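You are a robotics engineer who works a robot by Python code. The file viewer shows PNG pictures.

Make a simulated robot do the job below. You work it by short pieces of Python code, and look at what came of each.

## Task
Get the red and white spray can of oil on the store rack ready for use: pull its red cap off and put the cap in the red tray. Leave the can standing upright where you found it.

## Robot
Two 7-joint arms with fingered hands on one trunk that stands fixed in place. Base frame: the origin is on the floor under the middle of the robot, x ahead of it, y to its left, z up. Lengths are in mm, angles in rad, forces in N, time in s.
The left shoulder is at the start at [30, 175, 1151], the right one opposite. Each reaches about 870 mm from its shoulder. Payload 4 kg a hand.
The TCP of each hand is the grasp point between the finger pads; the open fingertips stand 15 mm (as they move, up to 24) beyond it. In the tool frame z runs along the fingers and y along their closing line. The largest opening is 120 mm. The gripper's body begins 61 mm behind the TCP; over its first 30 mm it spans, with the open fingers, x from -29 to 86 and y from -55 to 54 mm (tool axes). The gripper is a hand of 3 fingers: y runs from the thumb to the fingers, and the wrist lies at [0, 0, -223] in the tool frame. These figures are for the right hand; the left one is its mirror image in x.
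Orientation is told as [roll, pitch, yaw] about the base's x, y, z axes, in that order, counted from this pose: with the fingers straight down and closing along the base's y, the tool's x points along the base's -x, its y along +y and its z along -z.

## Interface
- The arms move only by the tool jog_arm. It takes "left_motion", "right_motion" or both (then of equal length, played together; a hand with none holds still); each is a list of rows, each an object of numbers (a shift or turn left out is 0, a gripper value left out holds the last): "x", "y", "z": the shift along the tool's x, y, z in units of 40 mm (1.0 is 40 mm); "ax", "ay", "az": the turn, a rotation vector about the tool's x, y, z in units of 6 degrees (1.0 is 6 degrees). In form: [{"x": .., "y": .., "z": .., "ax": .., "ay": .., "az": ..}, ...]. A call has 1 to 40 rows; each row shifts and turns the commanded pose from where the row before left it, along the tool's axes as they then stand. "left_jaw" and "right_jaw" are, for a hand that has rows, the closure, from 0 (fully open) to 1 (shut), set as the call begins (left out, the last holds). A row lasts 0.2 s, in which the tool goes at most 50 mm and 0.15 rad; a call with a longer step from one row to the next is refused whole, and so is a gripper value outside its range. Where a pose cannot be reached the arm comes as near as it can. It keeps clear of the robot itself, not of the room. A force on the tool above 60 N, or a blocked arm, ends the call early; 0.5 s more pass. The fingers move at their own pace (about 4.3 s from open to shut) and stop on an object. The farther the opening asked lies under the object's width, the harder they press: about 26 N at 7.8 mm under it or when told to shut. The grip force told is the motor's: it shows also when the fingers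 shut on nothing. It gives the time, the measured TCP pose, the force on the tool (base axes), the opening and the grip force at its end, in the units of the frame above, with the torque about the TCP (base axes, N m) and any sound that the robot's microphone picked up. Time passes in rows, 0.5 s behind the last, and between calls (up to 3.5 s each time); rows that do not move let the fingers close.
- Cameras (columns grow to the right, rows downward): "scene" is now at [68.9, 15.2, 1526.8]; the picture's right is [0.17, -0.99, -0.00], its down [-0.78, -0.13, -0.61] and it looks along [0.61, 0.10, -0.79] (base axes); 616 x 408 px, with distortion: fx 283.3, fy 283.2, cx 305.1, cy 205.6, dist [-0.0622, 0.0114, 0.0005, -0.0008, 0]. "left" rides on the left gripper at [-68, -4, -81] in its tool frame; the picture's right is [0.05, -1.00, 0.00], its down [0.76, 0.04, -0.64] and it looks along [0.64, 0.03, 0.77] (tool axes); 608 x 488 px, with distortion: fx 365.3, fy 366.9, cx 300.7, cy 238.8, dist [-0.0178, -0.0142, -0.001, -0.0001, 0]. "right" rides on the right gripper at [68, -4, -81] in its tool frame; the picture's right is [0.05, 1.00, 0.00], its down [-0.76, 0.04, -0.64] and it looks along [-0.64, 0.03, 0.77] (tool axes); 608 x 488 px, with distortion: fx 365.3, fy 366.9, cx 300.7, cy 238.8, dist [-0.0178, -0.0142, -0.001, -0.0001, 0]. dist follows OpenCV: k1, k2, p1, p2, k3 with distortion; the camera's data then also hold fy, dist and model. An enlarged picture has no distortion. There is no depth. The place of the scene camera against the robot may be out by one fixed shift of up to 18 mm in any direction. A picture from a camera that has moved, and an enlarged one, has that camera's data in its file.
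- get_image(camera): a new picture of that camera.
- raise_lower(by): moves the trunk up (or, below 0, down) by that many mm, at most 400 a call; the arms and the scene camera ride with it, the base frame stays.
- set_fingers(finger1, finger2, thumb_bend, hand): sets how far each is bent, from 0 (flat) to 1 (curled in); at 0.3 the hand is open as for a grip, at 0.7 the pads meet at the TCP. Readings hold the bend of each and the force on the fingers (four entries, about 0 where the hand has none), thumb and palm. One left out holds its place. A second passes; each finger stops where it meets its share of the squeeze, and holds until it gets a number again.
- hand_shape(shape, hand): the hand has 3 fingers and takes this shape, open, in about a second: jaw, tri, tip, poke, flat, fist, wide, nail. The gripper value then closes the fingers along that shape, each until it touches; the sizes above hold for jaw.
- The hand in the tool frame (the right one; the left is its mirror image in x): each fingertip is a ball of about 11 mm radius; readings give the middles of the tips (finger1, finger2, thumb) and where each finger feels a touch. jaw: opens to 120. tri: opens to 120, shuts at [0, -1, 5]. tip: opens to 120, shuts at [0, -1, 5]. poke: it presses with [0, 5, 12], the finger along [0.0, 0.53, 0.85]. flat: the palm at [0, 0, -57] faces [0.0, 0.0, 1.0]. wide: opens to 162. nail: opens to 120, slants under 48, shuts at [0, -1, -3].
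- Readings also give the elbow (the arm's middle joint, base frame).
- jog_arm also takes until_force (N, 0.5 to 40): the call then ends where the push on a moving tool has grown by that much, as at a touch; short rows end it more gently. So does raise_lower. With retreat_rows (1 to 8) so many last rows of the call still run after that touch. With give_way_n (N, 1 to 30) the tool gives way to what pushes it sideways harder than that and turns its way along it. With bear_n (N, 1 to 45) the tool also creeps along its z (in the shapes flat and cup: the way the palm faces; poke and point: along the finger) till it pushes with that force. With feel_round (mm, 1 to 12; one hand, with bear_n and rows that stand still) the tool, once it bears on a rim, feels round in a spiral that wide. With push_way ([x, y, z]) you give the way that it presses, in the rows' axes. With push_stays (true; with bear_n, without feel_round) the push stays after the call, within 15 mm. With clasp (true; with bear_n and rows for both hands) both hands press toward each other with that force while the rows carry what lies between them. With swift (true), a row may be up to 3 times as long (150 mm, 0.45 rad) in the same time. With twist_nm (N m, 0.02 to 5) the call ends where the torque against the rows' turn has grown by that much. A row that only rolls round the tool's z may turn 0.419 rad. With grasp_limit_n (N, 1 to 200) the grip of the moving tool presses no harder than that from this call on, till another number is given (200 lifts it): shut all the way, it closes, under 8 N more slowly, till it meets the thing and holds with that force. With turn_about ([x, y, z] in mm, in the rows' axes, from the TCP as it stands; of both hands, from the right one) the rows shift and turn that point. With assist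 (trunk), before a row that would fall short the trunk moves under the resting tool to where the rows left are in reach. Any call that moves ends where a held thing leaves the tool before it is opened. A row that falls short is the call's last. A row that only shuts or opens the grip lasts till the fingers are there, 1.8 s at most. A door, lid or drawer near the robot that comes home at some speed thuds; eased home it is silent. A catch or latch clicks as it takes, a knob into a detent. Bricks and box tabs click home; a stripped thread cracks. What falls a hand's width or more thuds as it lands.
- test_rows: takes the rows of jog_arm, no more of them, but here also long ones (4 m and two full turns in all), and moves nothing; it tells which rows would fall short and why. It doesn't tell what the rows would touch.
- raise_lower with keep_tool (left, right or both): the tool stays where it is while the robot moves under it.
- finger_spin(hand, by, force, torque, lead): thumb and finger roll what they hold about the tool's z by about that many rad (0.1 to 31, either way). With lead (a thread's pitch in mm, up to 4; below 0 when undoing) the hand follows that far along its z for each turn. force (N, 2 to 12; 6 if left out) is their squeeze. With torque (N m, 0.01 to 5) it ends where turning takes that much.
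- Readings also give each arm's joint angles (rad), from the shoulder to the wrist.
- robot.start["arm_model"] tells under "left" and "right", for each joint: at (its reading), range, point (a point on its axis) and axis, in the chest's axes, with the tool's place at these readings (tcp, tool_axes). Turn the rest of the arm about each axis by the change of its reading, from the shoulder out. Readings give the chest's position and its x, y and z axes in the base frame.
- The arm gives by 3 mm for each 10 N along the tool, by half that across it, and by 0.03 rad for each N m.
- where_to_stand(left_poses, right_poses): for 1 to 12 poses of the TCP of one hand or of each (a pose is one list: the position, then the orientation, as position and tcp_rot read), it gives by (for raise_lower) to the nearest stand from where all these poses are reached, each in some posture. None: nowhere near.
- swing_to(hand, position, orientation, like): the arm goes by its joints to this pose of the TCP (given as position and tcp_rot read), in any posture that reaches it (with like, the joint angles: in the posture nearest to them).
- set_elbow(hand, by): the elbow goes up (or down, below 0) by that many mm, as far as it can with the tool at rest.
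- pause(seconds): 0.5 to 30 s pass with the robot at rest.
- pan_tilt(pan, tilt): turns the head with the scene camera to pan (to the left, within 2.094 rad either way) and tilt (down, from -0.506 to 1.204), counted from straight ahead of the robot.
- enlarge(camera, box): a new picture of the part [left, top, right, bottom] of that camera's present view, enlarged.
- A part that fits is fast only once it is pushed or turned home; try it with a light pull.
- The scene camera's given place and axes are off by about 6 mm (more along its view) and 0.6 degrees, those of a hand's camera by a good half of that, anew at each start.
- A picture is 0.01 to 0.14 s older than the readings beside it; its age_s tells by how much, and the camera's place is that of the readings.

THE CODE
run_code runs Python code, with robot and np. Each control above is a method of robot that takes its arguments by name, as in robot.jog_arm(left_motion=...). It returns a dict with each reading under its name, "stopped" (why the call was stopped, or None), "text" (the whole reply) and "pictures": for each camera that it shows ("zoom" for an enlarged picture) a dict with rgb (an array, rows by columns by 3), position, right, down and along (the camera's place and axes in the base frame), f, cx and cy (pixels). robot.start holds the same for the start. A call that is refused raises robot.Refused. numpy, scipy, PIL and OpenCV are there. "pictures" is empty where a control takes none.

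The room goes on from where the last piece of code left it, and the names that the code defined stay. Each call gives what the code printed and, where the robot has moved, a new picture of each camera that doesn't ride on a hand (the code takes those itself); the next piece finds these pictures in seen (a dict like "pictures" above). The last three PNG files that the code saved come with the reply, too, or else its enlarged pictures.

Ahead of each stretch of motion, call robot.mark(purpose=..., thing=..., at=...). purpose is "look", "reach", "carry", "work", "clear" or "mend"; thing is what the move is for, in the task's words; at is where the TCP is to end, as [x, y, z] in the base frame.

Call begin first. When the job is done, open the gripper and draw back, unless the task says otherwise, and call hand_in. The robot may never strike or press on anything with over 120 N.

Request:
begin()

```text
The code runs in /workdir/runs/start0.
time_s: 0.0
left_position: [430.8, 124.0, 1163.6]
left_tcp_rot: [-0.001, 0.001, 0.0]
left_contact_force: [1.0, -0.2, -0.4]
left_torque: [0.02, -0.01, 0.03]
left_gripper_width: 119.8
left_grasp_force: 0.1
left_shape: jaw
left_bend: [0.3, 0.3, 0.3]
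left_finger forces: [0.0, 0.0, 0.0, 0.0, 0.1, 0.0]
left_fingertips: [[-14.7, 71.2, 5.0], [15.3, 70.7, 4.7], [-0.3, -71.7, 3.1]]
left_joint angles: [-0.424, 0.29, -0.138, 1.747, -0.314, 1.229, 1.984]
left_elbow: [149.8, 233.7, 1463.5]
right_position: [369.3, -251.8, 1141.7]
right_tcp_rot: [0.0, 0.0, 0.001]
right_contact_force: [-0.5, -0.2, 0.3]
right_torque: [0.0, -0.02, -0.02]
right_gripper_width: 120.1
right_grasp_force: 0.1
right_shape: jaw
right_bend: [0.3, 0.3, 0.3]
right_finger forces: [0.1, 0.0, 0.0, 0.1, 0.0, 0.0]
right_fingertips: [[15.0, 69.6, 5.3], [-15.5, 70.4, 5.1], [0.1, -71.6, 2.8]]
right_joint angles: [0.201, 0.04, 0.209, 1.995, -0.396, 1.141, -1.389]
right_elbow: [80.0, -292.0, 1460.5]
trunk travel left (down, up): [-213.0, 327.0]
chest position: [0.7, -0.9, 1150.9]
chest axes: [[1.0, 0.0, -0.0003], [0.0, 1.0, 0.0], [0.0003, 0.0, 1.0]]
head pan, tilt: [0.169, 0.908]
at 0 s; pictures: scene
```

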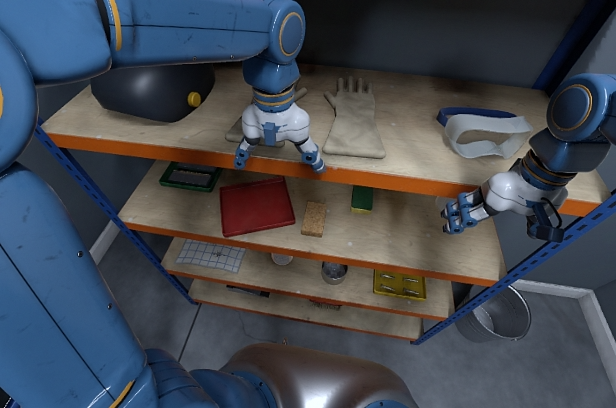

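```python
from PIL import Image
print(robot.start.keys())
print(robot.start['arm_model'])
def sv(p,name,scale=1):
    im=Image.fromarray(p['rgb'])
    if scale!=1: im=im.resize((int(im.width*scale),int(im.height*scale)),Image.LANCZOS)
    im.save(name)
r=robot.get_image(camera='scene'); ps=r['pictures']['scene']; sv(ps,'scene.png',2)
print({k:v for k,v in ps.items() if k!='rgb'})
r=robot.get_image(camera='left'); pl=r['pictures']['left']; sv(pl,'left.png',1.5)
r=robot.get_image(camera='right'); pr=r['pictures']['right']; sv(pr,'right.png',1.5)
print(r['text'])
```

```text
dict_keys(['stopped', 'text', 'time_s', 'left_position', 'left_tcp_rot', 'left_contact_force', 'left_torque', 'left_gripper_width', 'left_grasp_force', 'left_shape', 'left_bend', 'left_finger forces', 'left_fingertips', 'left_joint angles', 'left_elbow', 'right_position', 'right_tcp_rot', 'right_contact_force', 'right_torque', 'right_gripper_width', 'right_grasp_force', 'right_shape', 'right_bend', 'right_finger forces', 'right_fingertips', 'right_joint angles', 'right_elbow', 'trunk travel left (down, up)', 'chest position', 'chest axes', 'head pan, tilt', 'pictures', 'arm_model'])
{'left': {'at': [-0.42377, 0.28903, -0.13736, 1.7462, -0.31468, 1.22836, 1.98514], 'range': [[-2.25147, 2.25147], [-1.46608, 2.05949], [-2.56563, 2.56563], [0.03491, 2.56563], [-2.86234, 2.86234], [-2.00713, 2.00713], [-3.00197, 3.00197]], 'point': [[29.7, 120.1, -150.1], [29.7, 175.0, 0.2], [55.6, 196.8, 94.1], [149.2, 235.3, 307.0], [249.0, 203.6, 306.3], [429.2, 124.4, 236.2], [429.2, 124.4, 166.2]], 'axis': [[-0.0003, 0.3429, 0.9394], [0.4113, 0.8563, -0.3125], [-0.2596, -0.2186, -0.9407], [0.2878, 0.9123, -0.2914], [-0.8624, 0.3792, 0.3354], [0.4026, 0.9154, 0.0002], [-0.0004, 0.0, 1.0]], 'slides': [False, False, False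, False, False, False, False], 'tcp': [429.2, 124.4, 13.6], 'tool_axes': [[-1.0, -0.0001, -0.0004], [-0.0001, 1.0, 0.0], [0.0004, 0.0, -1.0]]}, 'right': {'at': [0.20106, 0.03979, 0.20979, 1.99578, -0.39602, 1.14127, -1.38928], 'range': [[-2.25147, 2.25147], [-1.46608, 2.05949], [-2.56563, 2.56563], [0.03491, 2.56563], [-2.86234, 2.86234], [-2.00713, 2.00713], [-3.00197, 3.00197]], 'point': [[29.7, -120.1, -150.1], [29.7, -175.0, 0.2], [33.5, -210.0, 93.6], [78.5, -290.7, 310.5], [182.6, -285.7, 299.8], [369.4, -251.4, 212.8], [369.4, -251.4, 142.8]], 'axis': [[0.0003, 0.3429, -0.9394], [0.1995, 0.9205, 0.3361], [0.0388, -0.3501, 0.9359], [-0.0088, 0.9365, 0.3507], [0.8944, 0.1642, -0.4161], [-0.1806, 0.9836, -0.0001], [0.0003, 0.0, -1.0]], 'slides': [False, False, False, False, False, False, False], 'tcp': [369.5, -251.5, -9.7], 'tool_axes': [[-1.0, 0.0, -0.0003], [0.0, 1.0, 0.0], [0.0003, 0.0, -1.0]]}}
{'position': array([  68.9,   15.2, 1526.8]), 'right': array([ 1.693e-01, -9.856e-01, -1.000e-04]), 'down': array([-0.7773, -0.1335, -0.6148]), 'along': array([ 0.6059,  0.1041, -0.7887]), 'f': 283.3, 'cx': 305.1, 'cy': 205.6, 'fy': 283.2, 'dist': array([-0.0622,  0.0114,  0.0005, -0.0008,  0.    ]), 'model': 'radial', 'age_s': 0.045}
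taken
at 0 s; pictures: scene.png, left.png, right.png
```

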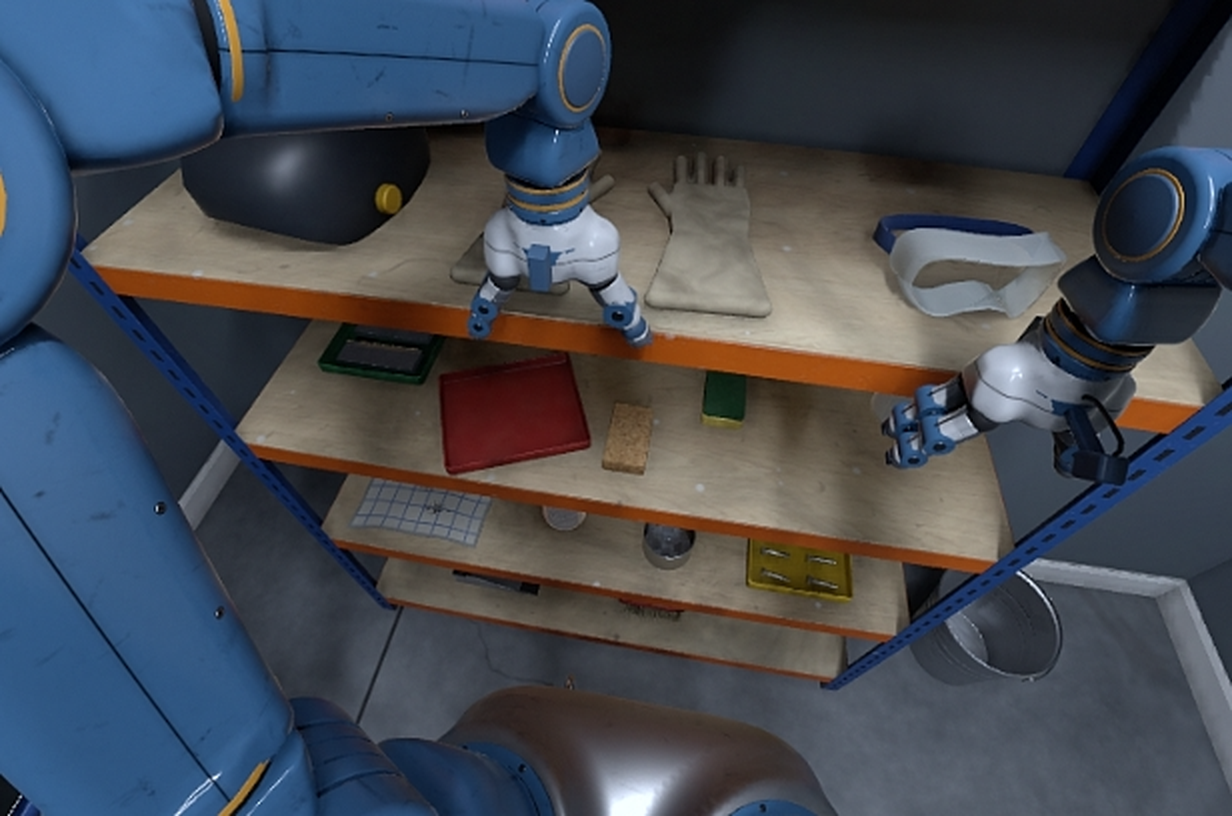

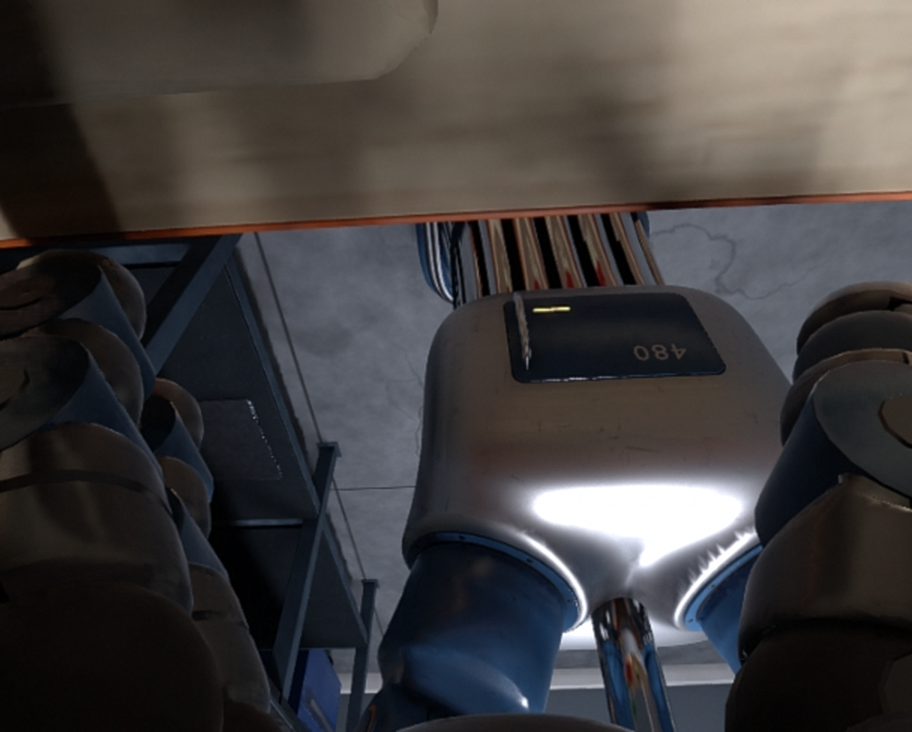

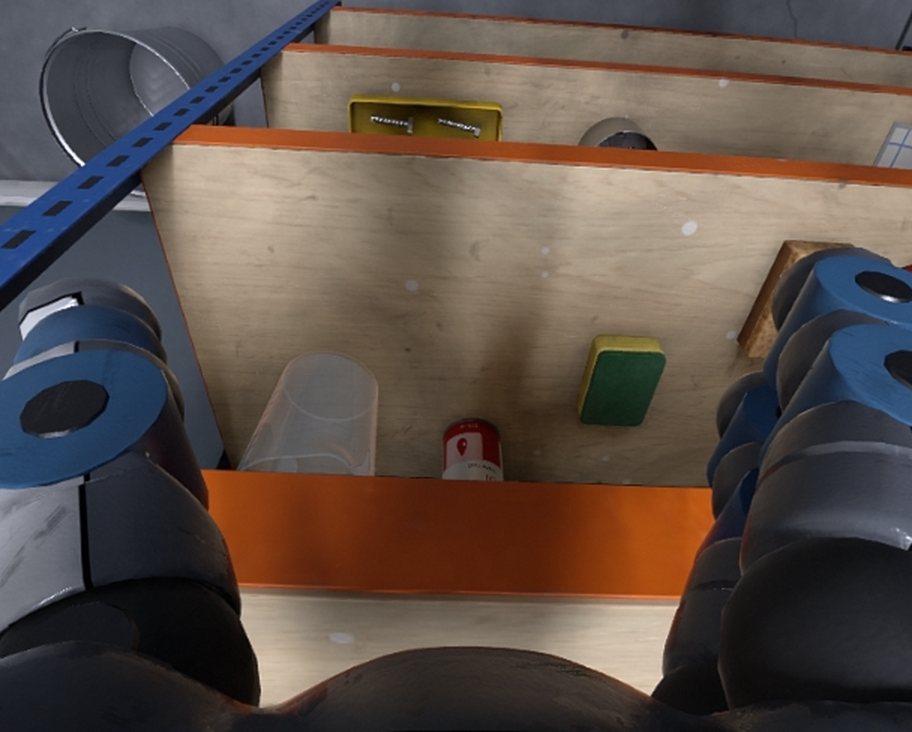

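```python
import cv2
from scipy.spatial.transform import Rotation as Rot
np.set_printoptions(precision=3,suppress=True,linewidth=160)
def ray(p,u,v):
    K=np.array([[p['f'],0,p['cx']],[0,p.get('fy',p['f']),p['cy']],[0,0,1.]])
    d=p.get('dist',None)
    d=np.zeros(5) if d is None else np.array(d,float)
    x,y=cv2.undistortPointsIter(np.array([[[u,v]]],float),K,d,None,None,(3,100,1e-9))[0,0]
    w=x*np.array(p['right'])+y*np.array(p['down'])+np.array(p['along'])
    return np.array(p['position'],float),w/np.linalg.norm(w)
def proj(p,P):
    P=np.atleast_2d(P)-p['position']
    c=np.stack([P@p['right'],P@p['down'],P@p['along']],1)
    K=np.array([[p['f'],0,p['cx']],[0,p.get('fy',p['f']),p['cy']],[0,0,1.]])
    d=p.get('dist',None)
    d=np.zeros(5) if d is None else np.array(d,float)
    return cv2.projectPoints(c,np.zeros(3),np.zeros(3),K,d)[0][:,0]
def onz(p,u,v,z):
    o,w=ray(p,u,v); return o+w*(z-o[2])/w[2]
def tri(*obs):
    A=np.zeros((3,3));b=np.zeros(3);rs=[ray(*o) for o in obs]
    for o,w in rs:
        M=np.eye(3)-np.outer(w,w);A+=M;b+=M@o
    P=np.linalg.solve(A,b)
    return P,[round(float(np.linalg.norm(np.cross(P-o,w))),1) for o,w in rs]
print({k:v for k,v in pr.items() if k!='rgb'})
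print({k:v for k,v in pl.items() if k!='rgb'})
print('spot',tri((ps,699/2,488/2),(pr,689/1.5,228/1.5)))
print('shelf2 corner',tri((ps,997/2,562/2),(pr,171/1.5,142/1.5)))
print('sponge',tri((ps,742/2,421/2),(pr,600/1.5,351/1.5)))
print('spot3',tri((ps,595/2,584/2),(pr,723/1.5,83/1.5)))
z=robot.enlarge(camera='scene',box=[330,120,616,310]); sv(z['pictures']['zoom'],'z1.png'); z1=z['pictures']['zoom']
print({k:v for k,v in z1.items() if k!='rgb'}, z1['rgb'].shape)
z=robot.enlarge(camera='right',box=[140,200,460,480]); sv(z['pictures']['zoom'],'z2.png'); z2=z['pictures']['zoom']
z=robot.enlarge(camera='scene',box=[100,130,380,320]); sv(z['pictures']['zoom'],'z3.png'); z3=z['pictures']['zoom']
```

```text
{'position': array([ 302.1, -254.5, 1222.4]), 'right': array([-0.054,  0.999,  0.   ]), 'down': array([0.765, 0.042, 0.643]), 'along': array([ 0.642,  0.035, -0.766]), 'f': 365.3, 'cx': 300.7, 'cy': 238.8, 'fy': 366.9, 'dist': array([-0.018, -0.014, -0.001, -0.   ,  0.   ]), 'model': 'radial', 'age_s': 0.03}
{'position': array([ 498.7,  121.8, 1245. ]), 'right': array([-0.054, -0.999,  0.   ]), 'down': array([-0.765,  0.041,  0.643]), 'along': array([-0.642,  0.034, -0.766]), 'f': 365.3, 'cx': 300.7, 'cy': 238.8, 'fy': 366.9, 'dist': array([-0.018, -0.014, -0.001, -0.   ,  0.   ]), 'model': 'radial', 'age_s': 0.049}
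spot (array([504.405, -42.445, 801.765]), [2.1, 2.1])
shelf2 corner (array([ 449.11 , -452.495,  814.732]), [0.3, 0.3])
sponge (array([620.567, -97.146, 826.022]), [1.8, 1.8])
spot3 (array([466.776, 113.064, 447.989]), [2.8, 2.8])
{'position': array([  68.9,   15.2, 1526.8]), 'right': array([ 0.169, -0.986, -0.   ]), 'down': array([-0.777, -0.134, -0.615]), 'along': array([ 0.606,  0.104, -0.789]), 'f': 563.0, 'cx': -49.7, 'cy': 185.5, 'age_s': 0.045} (411, 616, 3)
at 0 s; pictures: z1.png, z2.png, z3.png
```

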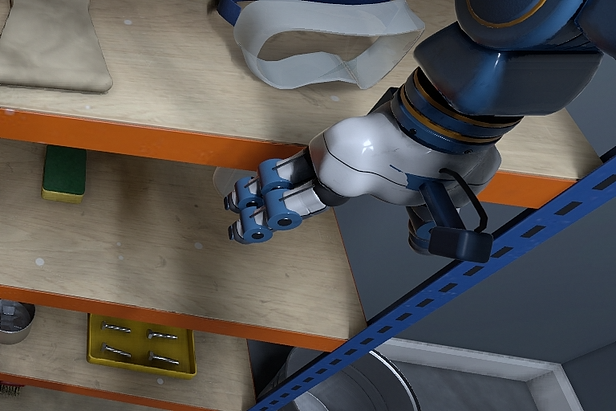

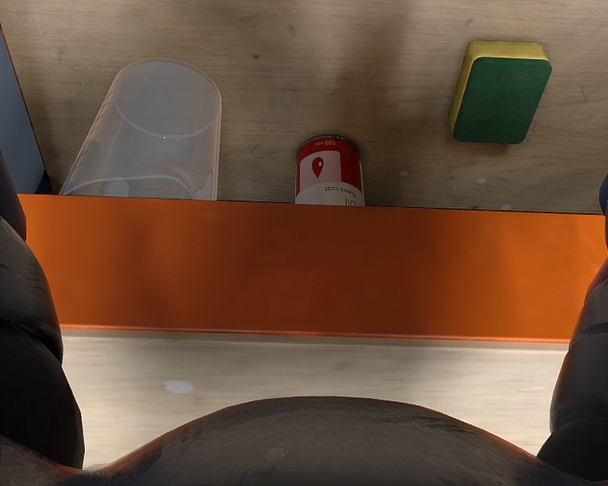

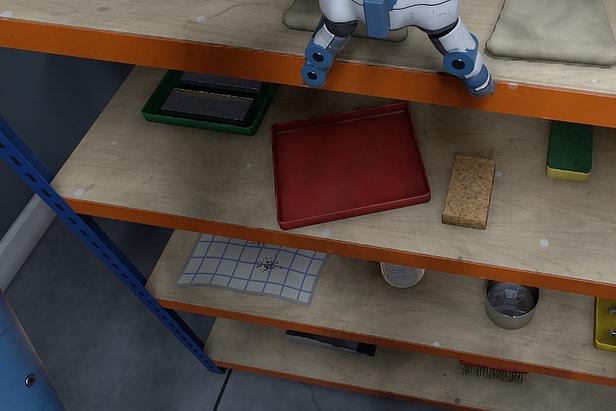

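```python
def plane(p,a,b):
    o,w1=ray(p,*a);_,w2=ray(p,*b);n=np.cross(w1,w2);n/=np.linalg.norm(n);return n,n@o
def line2(pa,pb,ys=(-400,0,400)):
    out=[]
    for y in ys:
        out.append(np.linalg.solve(np.array([pa[0],pb[0],[0,1,0]]),[pa[1],pb[1],y]))
    return np.array(out)
S=lambda u,v:(u/2,v/2); Rr=lambda u,v:(u/1.5,v/1.5)
print('top beam upper',line2(plane(ps,S(96,267),S(940,372)),plane(pr,Rr(240,588),Rr(680,597))))
print('top beam upper L',line2(plane(ps,S(96,267),S(940,372)),plane(pl,Rr(0,244),Rr(911,197))))
print('top beam lower',line2(plane(ps,S(117,294),S(900,394)),plane(pr,Rr(205,470),Rr(710,488))))
print('sh2 beam upper',line2(plane(ps,S(250,445),S(995,562)),plane(pr,Rr(173,142),Rr(911,187))))
print('sh2 beam lower',line2(plane(ps,S(262,458),S(980,573)),plane(pr,Rr(192,125),Rr(911,168))))
for z in (800,810):
    print(z,'can front',onz(pr,*Rr(472,419),z),'sides',onz(pr,*Rr(444,436),z),onz(pr,*Rr(500,436),z))
    print(' glass',onz(pr,*Rr(328,353),z),onz(pr,*Rr(328,418),z),onz(pr,*Rr(283,385),z),onz(pr,*Rr(378,385),z))
    print(' tray',[onz(ps,*S(*q),z+20) for q in [(440,373),(568,352),(590,443),(446,470)]])
    print(' sponge',[onz(pr,*Rr(*q),z+30) for q in [(598,351),(666,352),(645,425),(580,423)]])
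    print(' cork',[onz(ps,*S(*q),z+30) for q in [(615,402),(653,406),(644,467),(602,462)]])
print('top back',onz(ps,*S(1090,182),1150))
```

```text
top beam upper [[ 457.69  -400.    1144.79 ]
 [ 471.084    0.    1135.788]
 [ 484.478  400.    1126.786]]
top beam upper L [[ 453.507 -400.    1148.856]
 [ 454.274    0.    1152.125]
 [ 455.04   400.    1155.395]]
top beam lower [[ 479.004 -400.    1085.957]
 [ 485.497    0.    1081.869]
 [ 491.99   400.    1077.781]]
sh2 beam upper [[ 448.359 -400.     816.303]
 [ 446.114    0.     824.9  ]
 [ 443.869  400.     833.497]]
sh2 beam lower [[ 447.23  -400.     780.22 ]
 [ 441.079    0.     797.681]
 [ 434.928  400.     815.143]]
800 can front [ 742.704 -207.071  800.   ] sides [ 772.241 -236.819  800.   ] [ 768.788 -172.889  800.   ]
 glass [ 656.305 -358.263  800.   ] [ 749.932 -366.674  800.   ] [ 702.607 -409.543  800.   ] [ 697.049 -309.675  800.   ]
 tray [array([643.772, 403.886, 820.   ]), array([727.154, 202.092, 820.   ]), array([546.458, 128.313, 820.   ]), array([462.996, 327.854, 820.   ])]
 sponge [array([ 615.148, -101.01 ,  830.   ]), array([612.916, -37.374, 830.   ]), array([710.878, -29.108, 830.   ]), array([711.392, -97.811, 830.   ])]
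 cork [array([623.646, 102.818, 830.   ]), array([625.798,  42.638, 830.   ]), array([511.414,  41.523, 830.   ]), array([509.6  , 103.046, 830.   ])]
810 can front [ 732.273 -208.194  810.   ] sides [ 761.111 -237.238  810.   ] [ 757.739 -174.821  810.   ]
 glass [ 647.92  -355.806  810.   ] [ 739.33  -364.019  810.   ] [ 693.125 -405.873  810.   ] [ 687.699 -308.369  810.   ]
 tray [array([635.639, 398.387, 830.   ]), array([717.841, 199.448, 830.   ]), array([539.702, 126.713, 830.   ]), array([457.42, 323.43, 830.  ])]
 sponge [array([ 607.17 , -104.921,  840.   ]), array([604.995, -42.907, 840.   ]), array([700.461, -34.852, 840.   ]), array([ 700.961, -101.804,  840.   ])]
 cork [array([615.685, 101.561, 840.   ]), array([617.806,  42.245, 840.   ]), array([505.064,  41.145, 840.   ]), array([503.276, 101.785, 840.   ])]
top back [ 849.236 -500.52  1150.   ]
at 0 s; pictures: none, as the robot has not moved
```

```python
from scipy.optimize import least_squares
from scipy.spatial.transform import Slerp
from scipy.interpolate import CubicSpline, PchipInterpolator
R0=np.diag([-1.,1,-1])
def Rof(rpy): return Rot.from_euler('xyz',rpy).as_matrix()@R0
def rpy(R): return Rot.from_matrix(R@R0.T).as_euler('xyz')
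def ori(down,yaw,roll=0):
    # fingers 'down' degrees under the horizontal, heading yaw degrees
    return Rot.from_euler('z',yaw,degrees=True).as_matrix()@Rot.from_euler('y',-(90-down),degrees=True).as_matrix()@R0@Rot.from_euler('z',roll,degrees=True).as_matrix()
AM=robot.start['arm_model']
def fk(h,q,chest):
    m=AM[h];Rm=np.eye(3);t=np.zeros(3);pts=[]
    for i in range(7):
        p=np.array(m['point'][i]);a=np.array(m['axis'][i]);a=a/np.linalg.norm(a)
        pts.append(Rm@p+t)
        Ri=Rot.from_rotvec(a*(q[i]-m['at'][i])).as_matrix()
        t=t+Rm@(p-Ri@p);Rm=Rm@Ri
    return Rm@np.array(m['tcp'])+t+chest,Rm@np.array(m['tool_axes']).T,np.array(pts)+chest
last=robot.start
def pose(h,r=None):
    r=r or last
    return np.array(r[h+'_position'],float),Rof(r[h+'_tcp_rot'])
def torows(start,poses):
    P,Rm=start;rows=[]
    for P2,R2 in poses:
        d=Rm.T@(P2-P)/40;a=np.degrees(Rot.from_matrix(Rm.T@R2).as_rotvec())/6
        rows.append(dict(x=float(d[0]),y=float(d[1]),z=float(d[2]),ax=float(a[0]),ay=float(a[1]),az=float(a[2])))
        P,Rm=P2,R2
    return rows
def path(start,wps,n,ease=True):
    Ps=np.array([start[0]]+[np.array(w[0],float) for w in wps]);Rs=[start[1]]+[w[1] for w in wps]
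    seg=[max(np.linalg.norm(Ps[i+1]-Ps[i]),330*Rot.from_matrix(Rs[i].T@Rs[i+1]).magnitude(),1e-3) for i in range(len(wps))]
    s=np.r_[0,np.cumsum(seg)];s/=s[-1]
    rv=np.array([Rot.from_matrix(Rs[0].T@R).as_rotvec() for R in Rs])
    fp=PchipInterpolator(s,Ps);fr=PchipInterpolator(s,rv)
    v=np.ones(n)
    if ease and n>=4:
        k=max(1,min(3,n//3))
        for i in range(k): v[i]=v[-1-i]=(i+1)/(k+1)
    t=np.cumsum(v)/v.sum()
    return [(fp(x),Rs[0]@Rot.from_rotvec(fr(x)).as_matrix()) for x in t]
def stepsz(rows):
    return round(max(40*np.linalg.norm([r['x'],r['y'],r['z']]) for r in rows),1),round(max(np.radians(6)*np.linalg.norm([r['ax'],r['ay'],r['az']]) for r in rows),3)
def ik(h,P,Rm,q0,chest,w=3.0):
    rg=np.array(AM[h]['range']);q0=np.clip(q0,rg[:,0]+1e-4,rg[:,1]-1e-4)
    def f(q):
        p,r,_=fk(h,q,chest)
        return np.r_[p-P,300*Rot.from_matrix(r@Rm.T).as_rotvec(),w*(q-q0)]
    s=least_squares(f,q0,bounds=(rg[:,0],rg[:,1]))
    return s.x,np.linalg.norm(s.fun[:6])
def sim(h,poses,q0,chest,show=3):
    q=np.array(q0,float)
    for i,(P,Rm) in enumerate(poses):
        q,e=ik(h,P,Rm,q,chest)
        if i%show==0 or i==len(poses)-1:
            pts=fk(h,q,chest)[2];print(i,P.round(),'q',q.round(2),'err',round(e,1),'elb',pts[3].round(),'wr',pts[5].round())
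    return q
ch=np.array(last['chest position'])
L1=(np.array([355,115,1195.]),ori(45,-22));R1=(np.array([385,-212,1165.]),ori(35,0))
pL=path(pose('left'),[((415,123,1178),ori(84,-2)),L1],10);pR=path(pose('right'),[R1],10)
rl=torows(pose('left'),pL);rr=torows(pose('right'),pR);print(stepsz(rl),stepsz(rr))
print(robot.test_rows(left_motion=rl,right_motion=rr))
qL=sim('left',pL,last['left_joint angles'],ch);qR=sim('right',pR,last['right_joint angles'],ch)
dz=np.array([0,0,-210.]);ch2=ch+dz
print('in')
q=sim('left',path((L1[0]+dz,L1[1]),[((600,-105,990),ori(5,-32)),((760,-205,990),ori(0,-32))],16),qL,ch2,2)
q=sim('right',path((R1[0]+dz,R1[1]),[((600,-205,915),ori(3,0)),((760,-205,915),ori(0,0))],16),qR,ch2,2)
for yaw in (-20,-30,-40,-50):
    print(yaw,robot.where_to_stand(left_poses=[[760,-205,990]+list(map(float,rpy(ori(2,yaw))))],right_poses=[[760,-205,915]+list(map(float,rpy(ori(2,0))))])['text'])
z=robot.enlarge(camera='right',box=[265,260,365,340]); sv(z['pictures']['zoom'],'z2.png'); zc=z['pictures']['zoom']
z=robot.enlarge(camera='scene',box=[420,130,616,260]); sv(z['pictures']['zoom'],'z1.png',1.5)
```

```text
(np.float64(13.9), np.float64(0.126)) (np.float64(7.0), np.float64(0.137))
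{'stopped': None, 'text': 'right hand would fall short: row 9 (row 9: joint 4 at its end (1 is at the shoulder); short by 3.0 mm and 0.07 rad; the last pose is in reach with the trunk moved by -50.0 mm; with assist the robot looks for a place from which the rows are in reach)\nleft fingertips at the last pose, as now bent (base frame): [[393.0, 176.0, 1203.0], [374.0, 184.0, 1182.0], [329.0, 48.0, 1194.0]]\nright fingertips at the last pose, as now bent (base frame): [[381.0, -142.0, 1149.0], [398.0, -142.0, 1174.0], [388.0, -284.0, 1163.0]]', 'right hand would fall short': 'row 9 (row 9: joint 4 at its end (1 is at the shoulder); short by 3.0 mm and 0.07 rad; the last pose is in reach with the trunk moved by -50.0 mm; with assist the robot looks for a place from which the rows are in reach)', 'left fingertips at the last pose, as now bent (base frame)': [[393.0, 176.0, 1203.0], [374.0, 184.0, 1182.0], [329.0, 48.0, 1194.0]], 'right fingertips at the last pose, as now bent (base frame)': [[381.0, -142.0, 1149.0], [398.0, -142.0, 1174.0], [388.0, -284.0, 1163.0]], 'pictures': {}}
0 [ 426.  124. 1168.] q [-0.43  0.26 -0.13  1.78 -0.33  1.21  1.99] err 0.0 elb [ 141.  238. 1461.] wr [ 420.  124. 1391.]
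3 [ 394.  121. 1186.] q [-0.5   0.01 -0.09  2.06 -0.49  0.98  2.07] err 0.0 elb [  67.  273. 1469.] wr [ 331.  128. 1399.]
6 [ 363.  117. 1194.] q [-0.51 -0.27 -0.07  2.38 -0.67  0.64  2.1 ] err 0.0 elb [ -15.  314. 1452.] wr [ 238.  154. 1375.]
9 [ 355.  115. 1195.] q [-0.51 -0.37 -0.11  2.51 -0.75  0.43  2.05] err 0.0 elb [ -45.  328. 1438.] wr [ 209.  174. 1352.]
0 [ 370. -250. 1143.] q [ 0.2   0.02  0.21  2.02 -0.4   1.11 -1.39] err 0.0 elb [  72. -290. 1463.] wr [ 362. -250. 1365.]
3 [ 375. -238. 1150.] q [ 0.19 -0.16  0.22  2.23 -0.45  0.77 -1.33] err 0.0 elb [  14. -280. 1469.] wr [ 300. -238. 1360.]
6 [ 382. -221. 1160.] q [ 0.39 -0.35  0.38  2.52 -0.68  0.23 -1.08] err 0.1 elb [ -41. -246. 1470.] wr [ 229. -220. 1322.]
9 [ 385. -212. 1165.] q [ 0.67 -0.41  0.6   2.57 -0.6  -0.03 -1.14] err 21.1 elb [ -40. -208. 1477.] wr [ 221. -216. 1311.]
in
0 [362. 107. 985.] q [-0.48 -0.35 -0.08  2.51 -0.79  0.37  2.09] err 0.0 elb [ -39.  323. 1233.] wr [ 212.  170. 1138.]
2 [396.  71. 986.] q [-0.44 -0.21 -0.04  2.52 -1.63  0.17  2.93] err 0.5 elb [  -1.  304. 1248.] wr [ 231.  149. 1113.]
4 [454.  15. 988.] q [-2.23 -0.88 -1.43  2.46 -2.2   0.99  3.  ] err 0.1 elb [ 213.  416. 1083.] wr [ 273.  113. 1073.]
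6 [514. -38. 989.] q [-2.25 -1.05 -1.57  2.36 -2.54  0.82  2.99] err 43.4 elb [ 240.  420. 1028.] wr [ 323.  123. 1035.]
8 [576. -87. 990.] q [-2.25 -1.47 -1.57  2.23 -2.74  0.74  2.68] err 94.1 elb [267. 406. 894.] wr [371. 128. 977.]
10 [ 640. -133.  990.] q [-2.25 -1.47 -1.63  2.12 -2.86  0.55  2.74] err 152.7 elb [267. 406. 891.] wr [405. 137. 957.]
12 [ 708. -175.  990.] q [-2.25 -1.47 -1.65  2.03 -2.86  0.43  2.72] err 218.1 elb [267. 406. 891.] wr [430. 149. 949.]
14 [ 751. -200.  990.] q [-2.25 -1.47 -1.66  1.98 -2.86  0.38  2.72] err 261.0 elb [267. 406. 890.] wr [442. 156. 945.]
15 [ 760. -205.  990.] q [-2.25 -1.47 -1.66  1.97 -2.86  0.37  2.72] err 269.7 elb [267. 406. 890.] wr [444. 158. 944.]
0 [ 392. -212.  953.] q [ 0.77 -0.4   0.68  2.57 -0.54 -0.1  -1.19] err 22.6 elb [ -29. -201. 1270.] wr [ 226. -216. 1095.]
2 [ 428. -210.  943.] q [ 1.25 -0.34  1.12  2.57 -0.31 -0.41 -1.4 ] err 25.1 elb [  31. -191. 1275.] wr [ 250. -215. 1058.]
4 [ 485. -207.  929.] q [ 1.    0.29  1.01  2.57  0.18 -0.93 -2.26] err 5.9 elb [ 117. -357. 1209.] wr [ 276. -208.  989.]
6 [ 542. -206.  919.] q [ 0.87  0.57  0.89  2.43  0.03 -1.12 -2.37] err 0.0 elb [ 180. -394. 1146.] wr [ 321. -206.  946.]
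8 [ 600. -205.  915.] q [ 0.79  0.73  0.84  2.22 -0.05 -1.11 -2.42] err 0.0 elb [ 217. -398. 1108.] wr [ 378. -205.  927.]
10 [ 658. -205.  915.] q [ 0.71  0.83  0.81  2.   -0.08 -1.02 -2.45] err 0.0 elb [ 247. -389. 1082.] wr [ 435. -205.  920.]
12 [ 716. -205.  915.] q [ 0.63  0.94  0.78  1.76 -0.1  -0.9  -2.47] err 0.0 elb [ 275. -373. 1056.] wr [ 494. -205.  916.]
14 [ 753. -205.  915.] q [ 0.57  1.01  0.77  1.58 -0.1  -0.81 -2.48] err 0.0 elb [ 293. -359. 1040.] wr [ 530. -205.  915.]
15 [ 760. -205.  915.] q [ 0.56  1.02  0.76  1.55 -0.1  -0.79 -2.48] err 0.0 elb [ 296. -355. 1037.] wr [ 537. -205.  915.]
-20 by: -200.0
-30 by: -200.0
-40 by: -200.0
-50 by: None
at 0 s; pictures: scene, z2.png, z1.png
```

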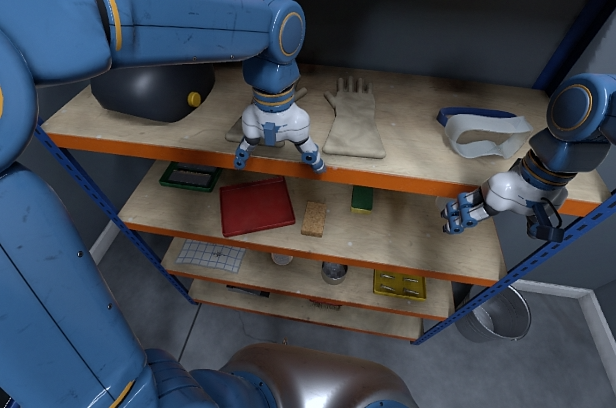

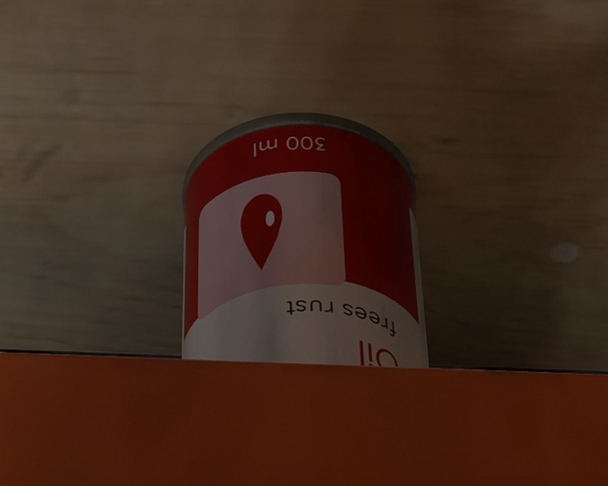

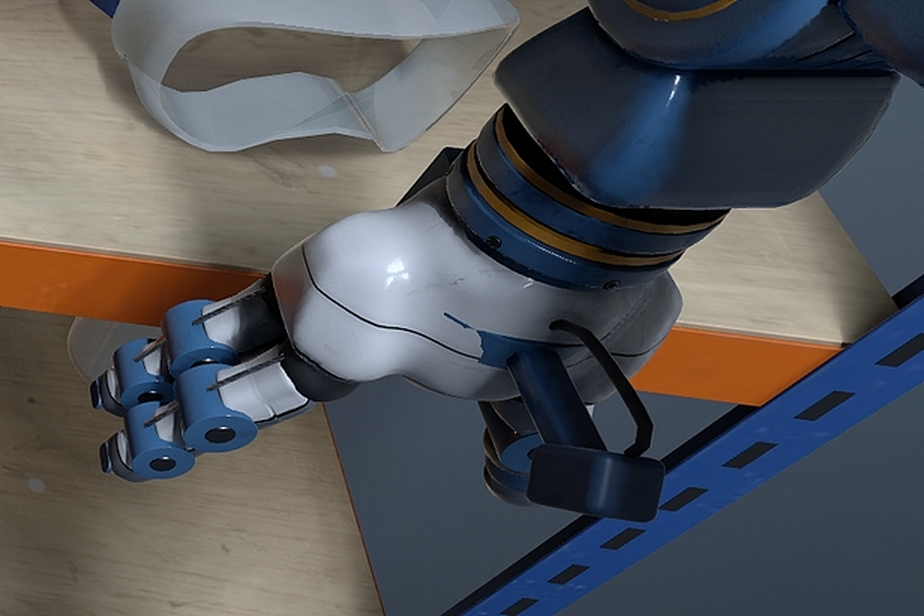

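```python
def show(r,hs=('left','right')):
    print('t',r['time_s'],'stopped',r['stopped'],'chest',r['chest position'])
    for h in hs:
        if h+'_position' in r:
            print(h,r[h+'_position'],r[h+'_tcp_rot'],'F',r[h+'_contact_force'],'T',r[h+'_torque'],'w',r[h+'_gripper_width'],'g',r[h+'_grasp_force'])
            print('   q',r[h+'_joint angles'],'elb',r[h+'_elbow'],'ff',r[h+'_finger forces'])
    for k in r:
        if k not in robot.start: print('  +',k,r[k])
last=dict(robot.start)
def upd(r,hs=('left','right')):
    last.update(r);show(r,hs);return r
L1=(np.array([352,95,1178.]),ori(50,-35));R1=(np.array([385,-215,1148.]),ori(50,5))
pL=path(pose('left'),[((412,120,1176),ori(85,-3)),L1],10);pR=path(pose('right'),[R1],10)
rl=torows(pose('left'),pL);rr=torows(pose('right'),pR);print(stepsz(rl),stepsz(rr))
t=robot.test_rows(left_motion=rl,right_motion=rr);print(t['text'])
qL=sim('left',pL,last['left_joint angles'],ch);qR=sim('right',pR,last['right_joint angles'],ch)
if 'fall short' not in t['text'] and max(stepsz(rl)[1],stepsz(rr)[1])<0.15:
    robot.mark(purpose='reach',thing='spray can of oil',at=[385,-215,938])
    upd(robot.jog_arm(left_motion=rl,right_motion=rr,left_jaw=0.15,right_jaw=0.15))
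```

```text
(np.float64(14.9), np.float64(0.135)) (np.float64(5.8), np.float64(0.1))
every row is in reach
left fingertips at the last pose, as now bent (base frame): [[403.0, 145.0, 1185.0], [385.0, 159.0, 1166.0], [311.0, 36.0, 1176.0]]
right fingertips at the last pose, as now bent (base frame): [[371.0, -146.0, 1134.0], [394.0, -144.0, 1153.0], [394.0, -286.0, 1145.0]]
0 [ 424.  123. 1169.] q [-0.44  0.25 -0.13  1.78 -0.33  1.21  1.99] err 0.0 elb [ 140.  239. 1461.] wr [ 418.  123. 1391.]
3 [ 387.  112. 1177.] q [-0.5   0.02 -0.09  2.08 -0.46  0.96  2.  ] err 0.0 elb [  69.  271. 1469.] wr [ 329.  122. 1392.]
6 [ 357.  100. 1178.] q [-0.54 -0.22 -0.12  2.37 -0.51  0.62  1.82] err 0.0 elb [  -1.  310. 1455.] wr [ 250.  152. 1366.]
9 [ 352.   95. 1178.] q [-0.64 -0.3  -0.27  2.45 -0.43  0.46  1.55] err 0.0 elb [ -17.  330. 1443.] wr [ 235.  177. 1349.]
0 [ 370. -250. 1142.] q [ 0.2   0.02  0.21  2.01 -0.4   1.12 -1.39] err 0.0 elb [  74. -291. 1463.] wr [ 364. -251. 1364.]
3 [ 375. -239. 1144.] q [ 0.19 -0.1   0.21  2.17 -0.41  0.86 -1.39] err 0.0 elb [  33. -284. 1468.] wr [ 320. -242. 1360.]
6 [ 382. -223. 1147.] q [ 0.2  -0.24  0.21  2.38 -0.49  0.48 -1.34] err 0.0 elb [ -11. -275. 1468.] wr [ 266. -232. 1336.]
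9 [ 385. -215. 1148.] q [ 0.27 -0.28  0.26  2.49 -0.59  0.26 -1.26] err 0.0 elb [ -25. -265. 1469.] wr [ 242. -227. 1318.]
t 2.6 stopped None chest [0.6, -0.6, 1150.9]
left [352.0, 96.6, 1178.9] [0.001, -0.701, -0.61] F [-0.4, -0.1, 0.4] T [0.0, 0.01, 0.0] w 102.4 g 0.0
   q [-0.609, -0.302, -0.25, 2.456, -0.407, 0.454, 1.525] elb [-18.9, 327.6, 1443.5] ff [0.1, 0.0, 0.0, 0.1, 0.0, 0.1]
right [385.7, -214.5, 1146.8] [-0.002, -0.697, 0.087] F [0.3, -0.3, -0.1] T [-0.03, 0.0, -0.03] w 101.7 g 0.1
   q [0.26, -0.281, 0.255, 2.485, -0.604, 0.267, -1.244] elb [-23.6, -268.7, 1468.0] ff [0.0, 0.0, 0.1, 0.0, 0.1, 0.0]
  + left joints allow a turn about the tool's z of [5.411, -2.793]
  + right joints allow a turn about the tool's z of [4.887, -2.094]
at 3 s; pictures: scene
```

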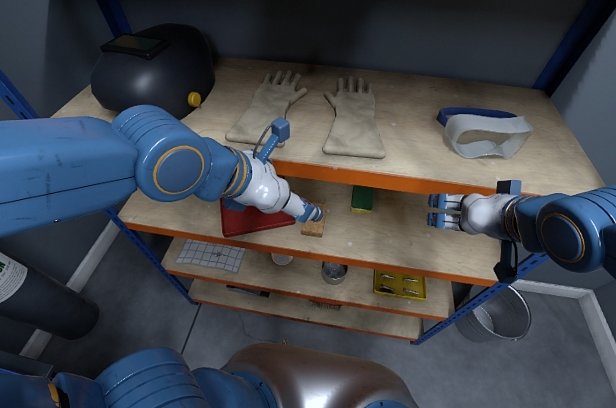

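```python
def pic(c): return robot.get_image(camera=c)['pictures'][c]
def zoom(c,box): return robot.enlarge(camera=c,box=[int(b) for b in box])['pictures']['zoom']
ps1=pic('scene');pr1=pic('right');pl1=pic('left')
zh1=zoom('scene',[410,160,590,290]);st1=dict(last)
robot.mark(purpose='reach',thing='spray can of oil',at=[385,-215,947])
upd(robot.raise_lower(by=-200))
ps2=pic('scene');pr2=pic('right');pl2=pic('left')
sv(pr2,'right.png',1.5);sv(pl2,'left.png',1.5);sv(ps2,'scene.png',2)
```

```text
t 5.6 stopped None chest [0.9, -0.4, 952.6]
left [351.0, 96.5, 978.7] [0.001, -0.699, -0.611] F [0.3, -0.3, -0.1] T [0.0, 0.04, 0.0] w 102.4 g 0.1
   q [-0.616, -0.304, -0.251, 2.454, -0.415, 0.459, 1.538] elb [-19.4, 332.5, 1242.6] ff [0.0, 0.1, 0.0, 0.1, 0.1, 0.1]
right [385.8, -213.4, 947.7] [-0.002, -0.696, 0.087] F [-0.1, -0.4, 0.5] T [-0.03, 0.03, -0.01] w 101.7 g 0.0
   q [0.258, -0.283, 0.253, 2.485, -0.6, 0.269, -1.246] elb [-25.0, -266.7, 1268.7] ff [0.0, 0.0, 0.0, 0.0, 0.0, 0.0]
at 6 s; pictures: scene, right.png, left.png, scene.png
```

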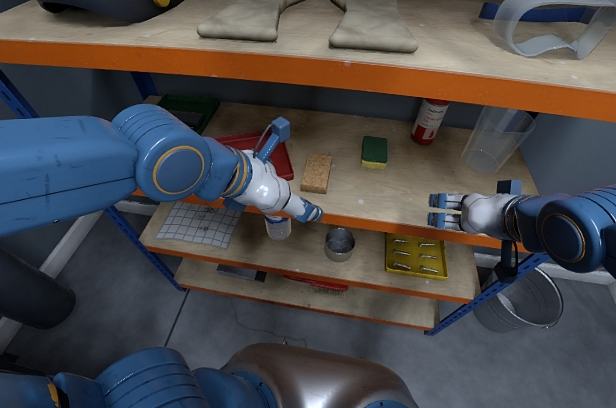

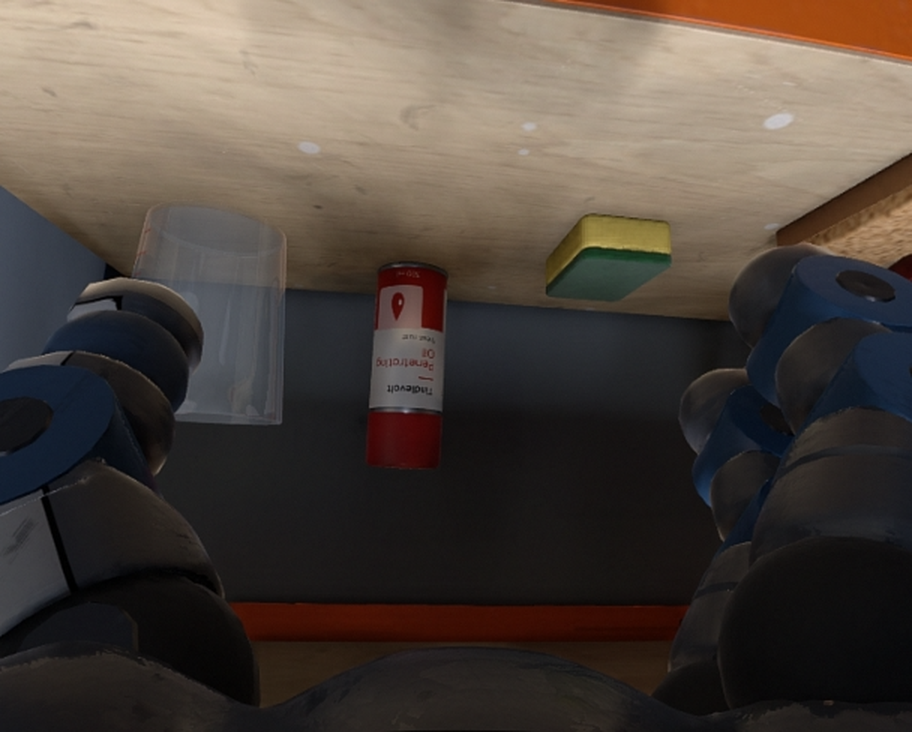

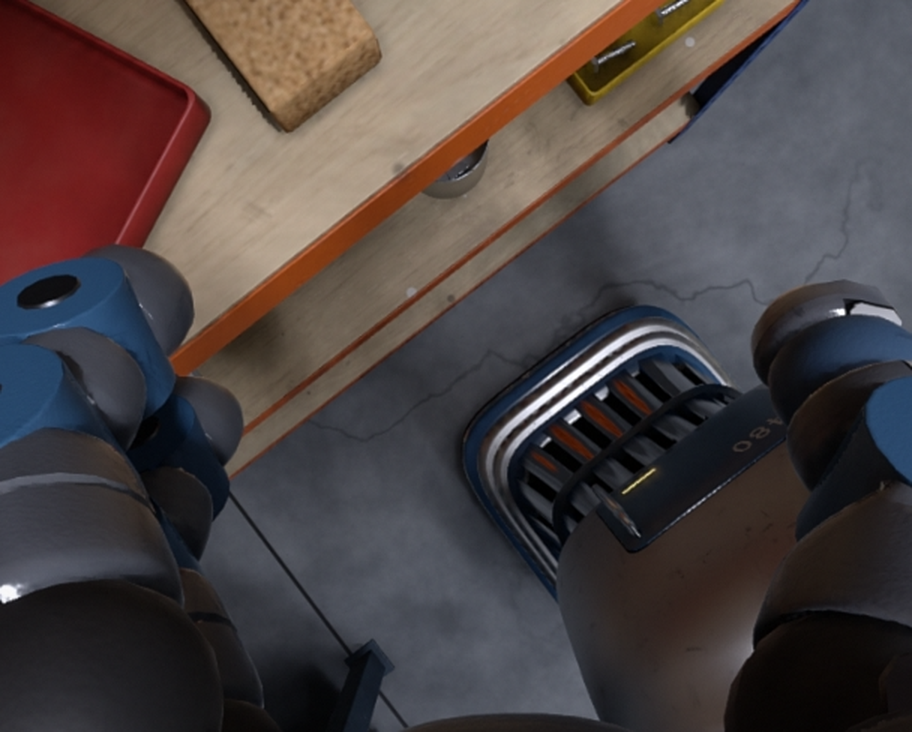

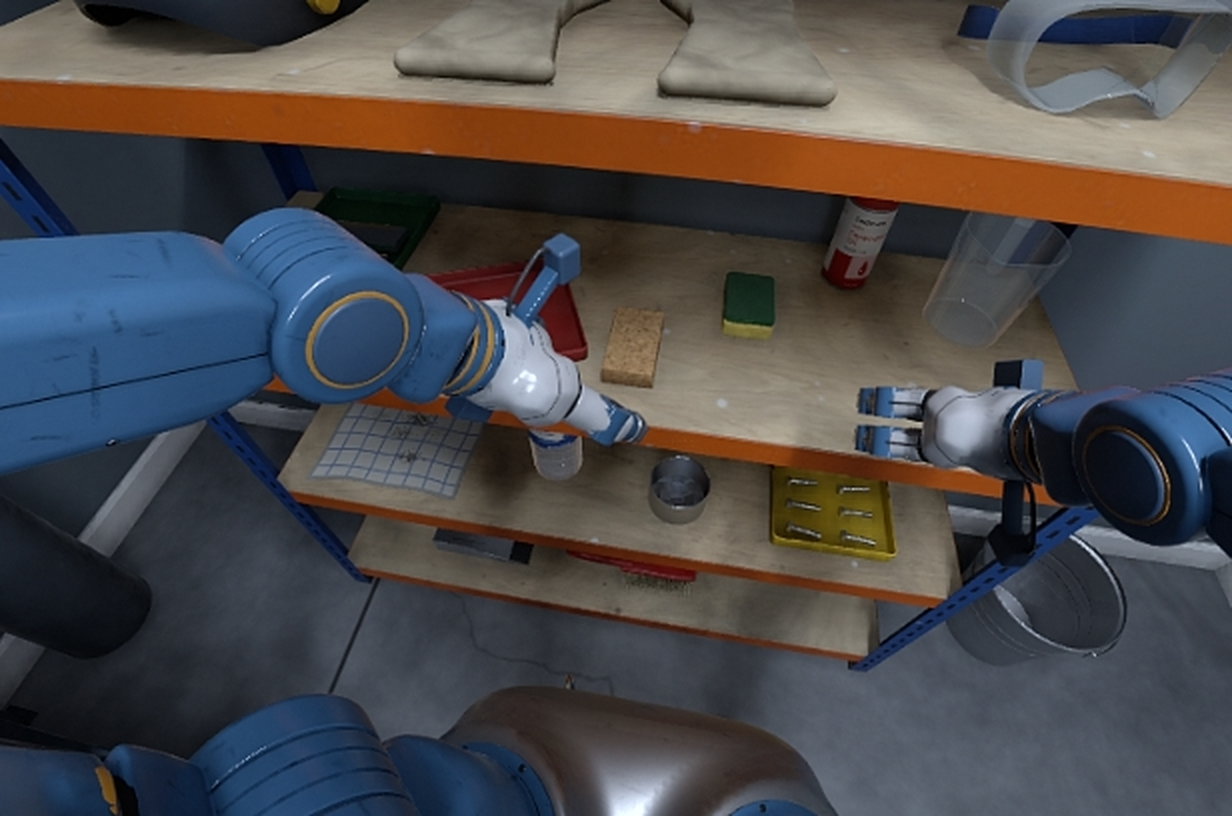

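```python
zr2=zoom('right',[170,160,380,328]);sv(zr2,'z1.png',2)
zs2=zoom('scene',[380,80,500,160]);sv(zs2,'z2.png',2)
zh2=zoom('scene',[415,165,595,285]);
im=cv2.resize(zh2['rgb'],None,fx=2,fy=2,interpolation=cv2.INTER_CUBIC)
P,Rm=pose('right')
for x in (-60,-40,0,40,70,100):
    for zz in (0,-60,-100,-150,-223):
        u=proj(zh2,P+Rm@np.array([x,0,zz]))[0]*2
        cv2.circle(im,tuple(int(a) for a in u),3,(255,255,0),-1);cv2.putText(im,f'{x},{zz}',(int(u[0])+3,int(u[1])-3),0,0.45,(0,255,0),1)
Image.fromarray(im).save('z3.png');st2=dict(last)
```

```text
at 6 s; pictures: z1.png, z2.png, z3.png
```

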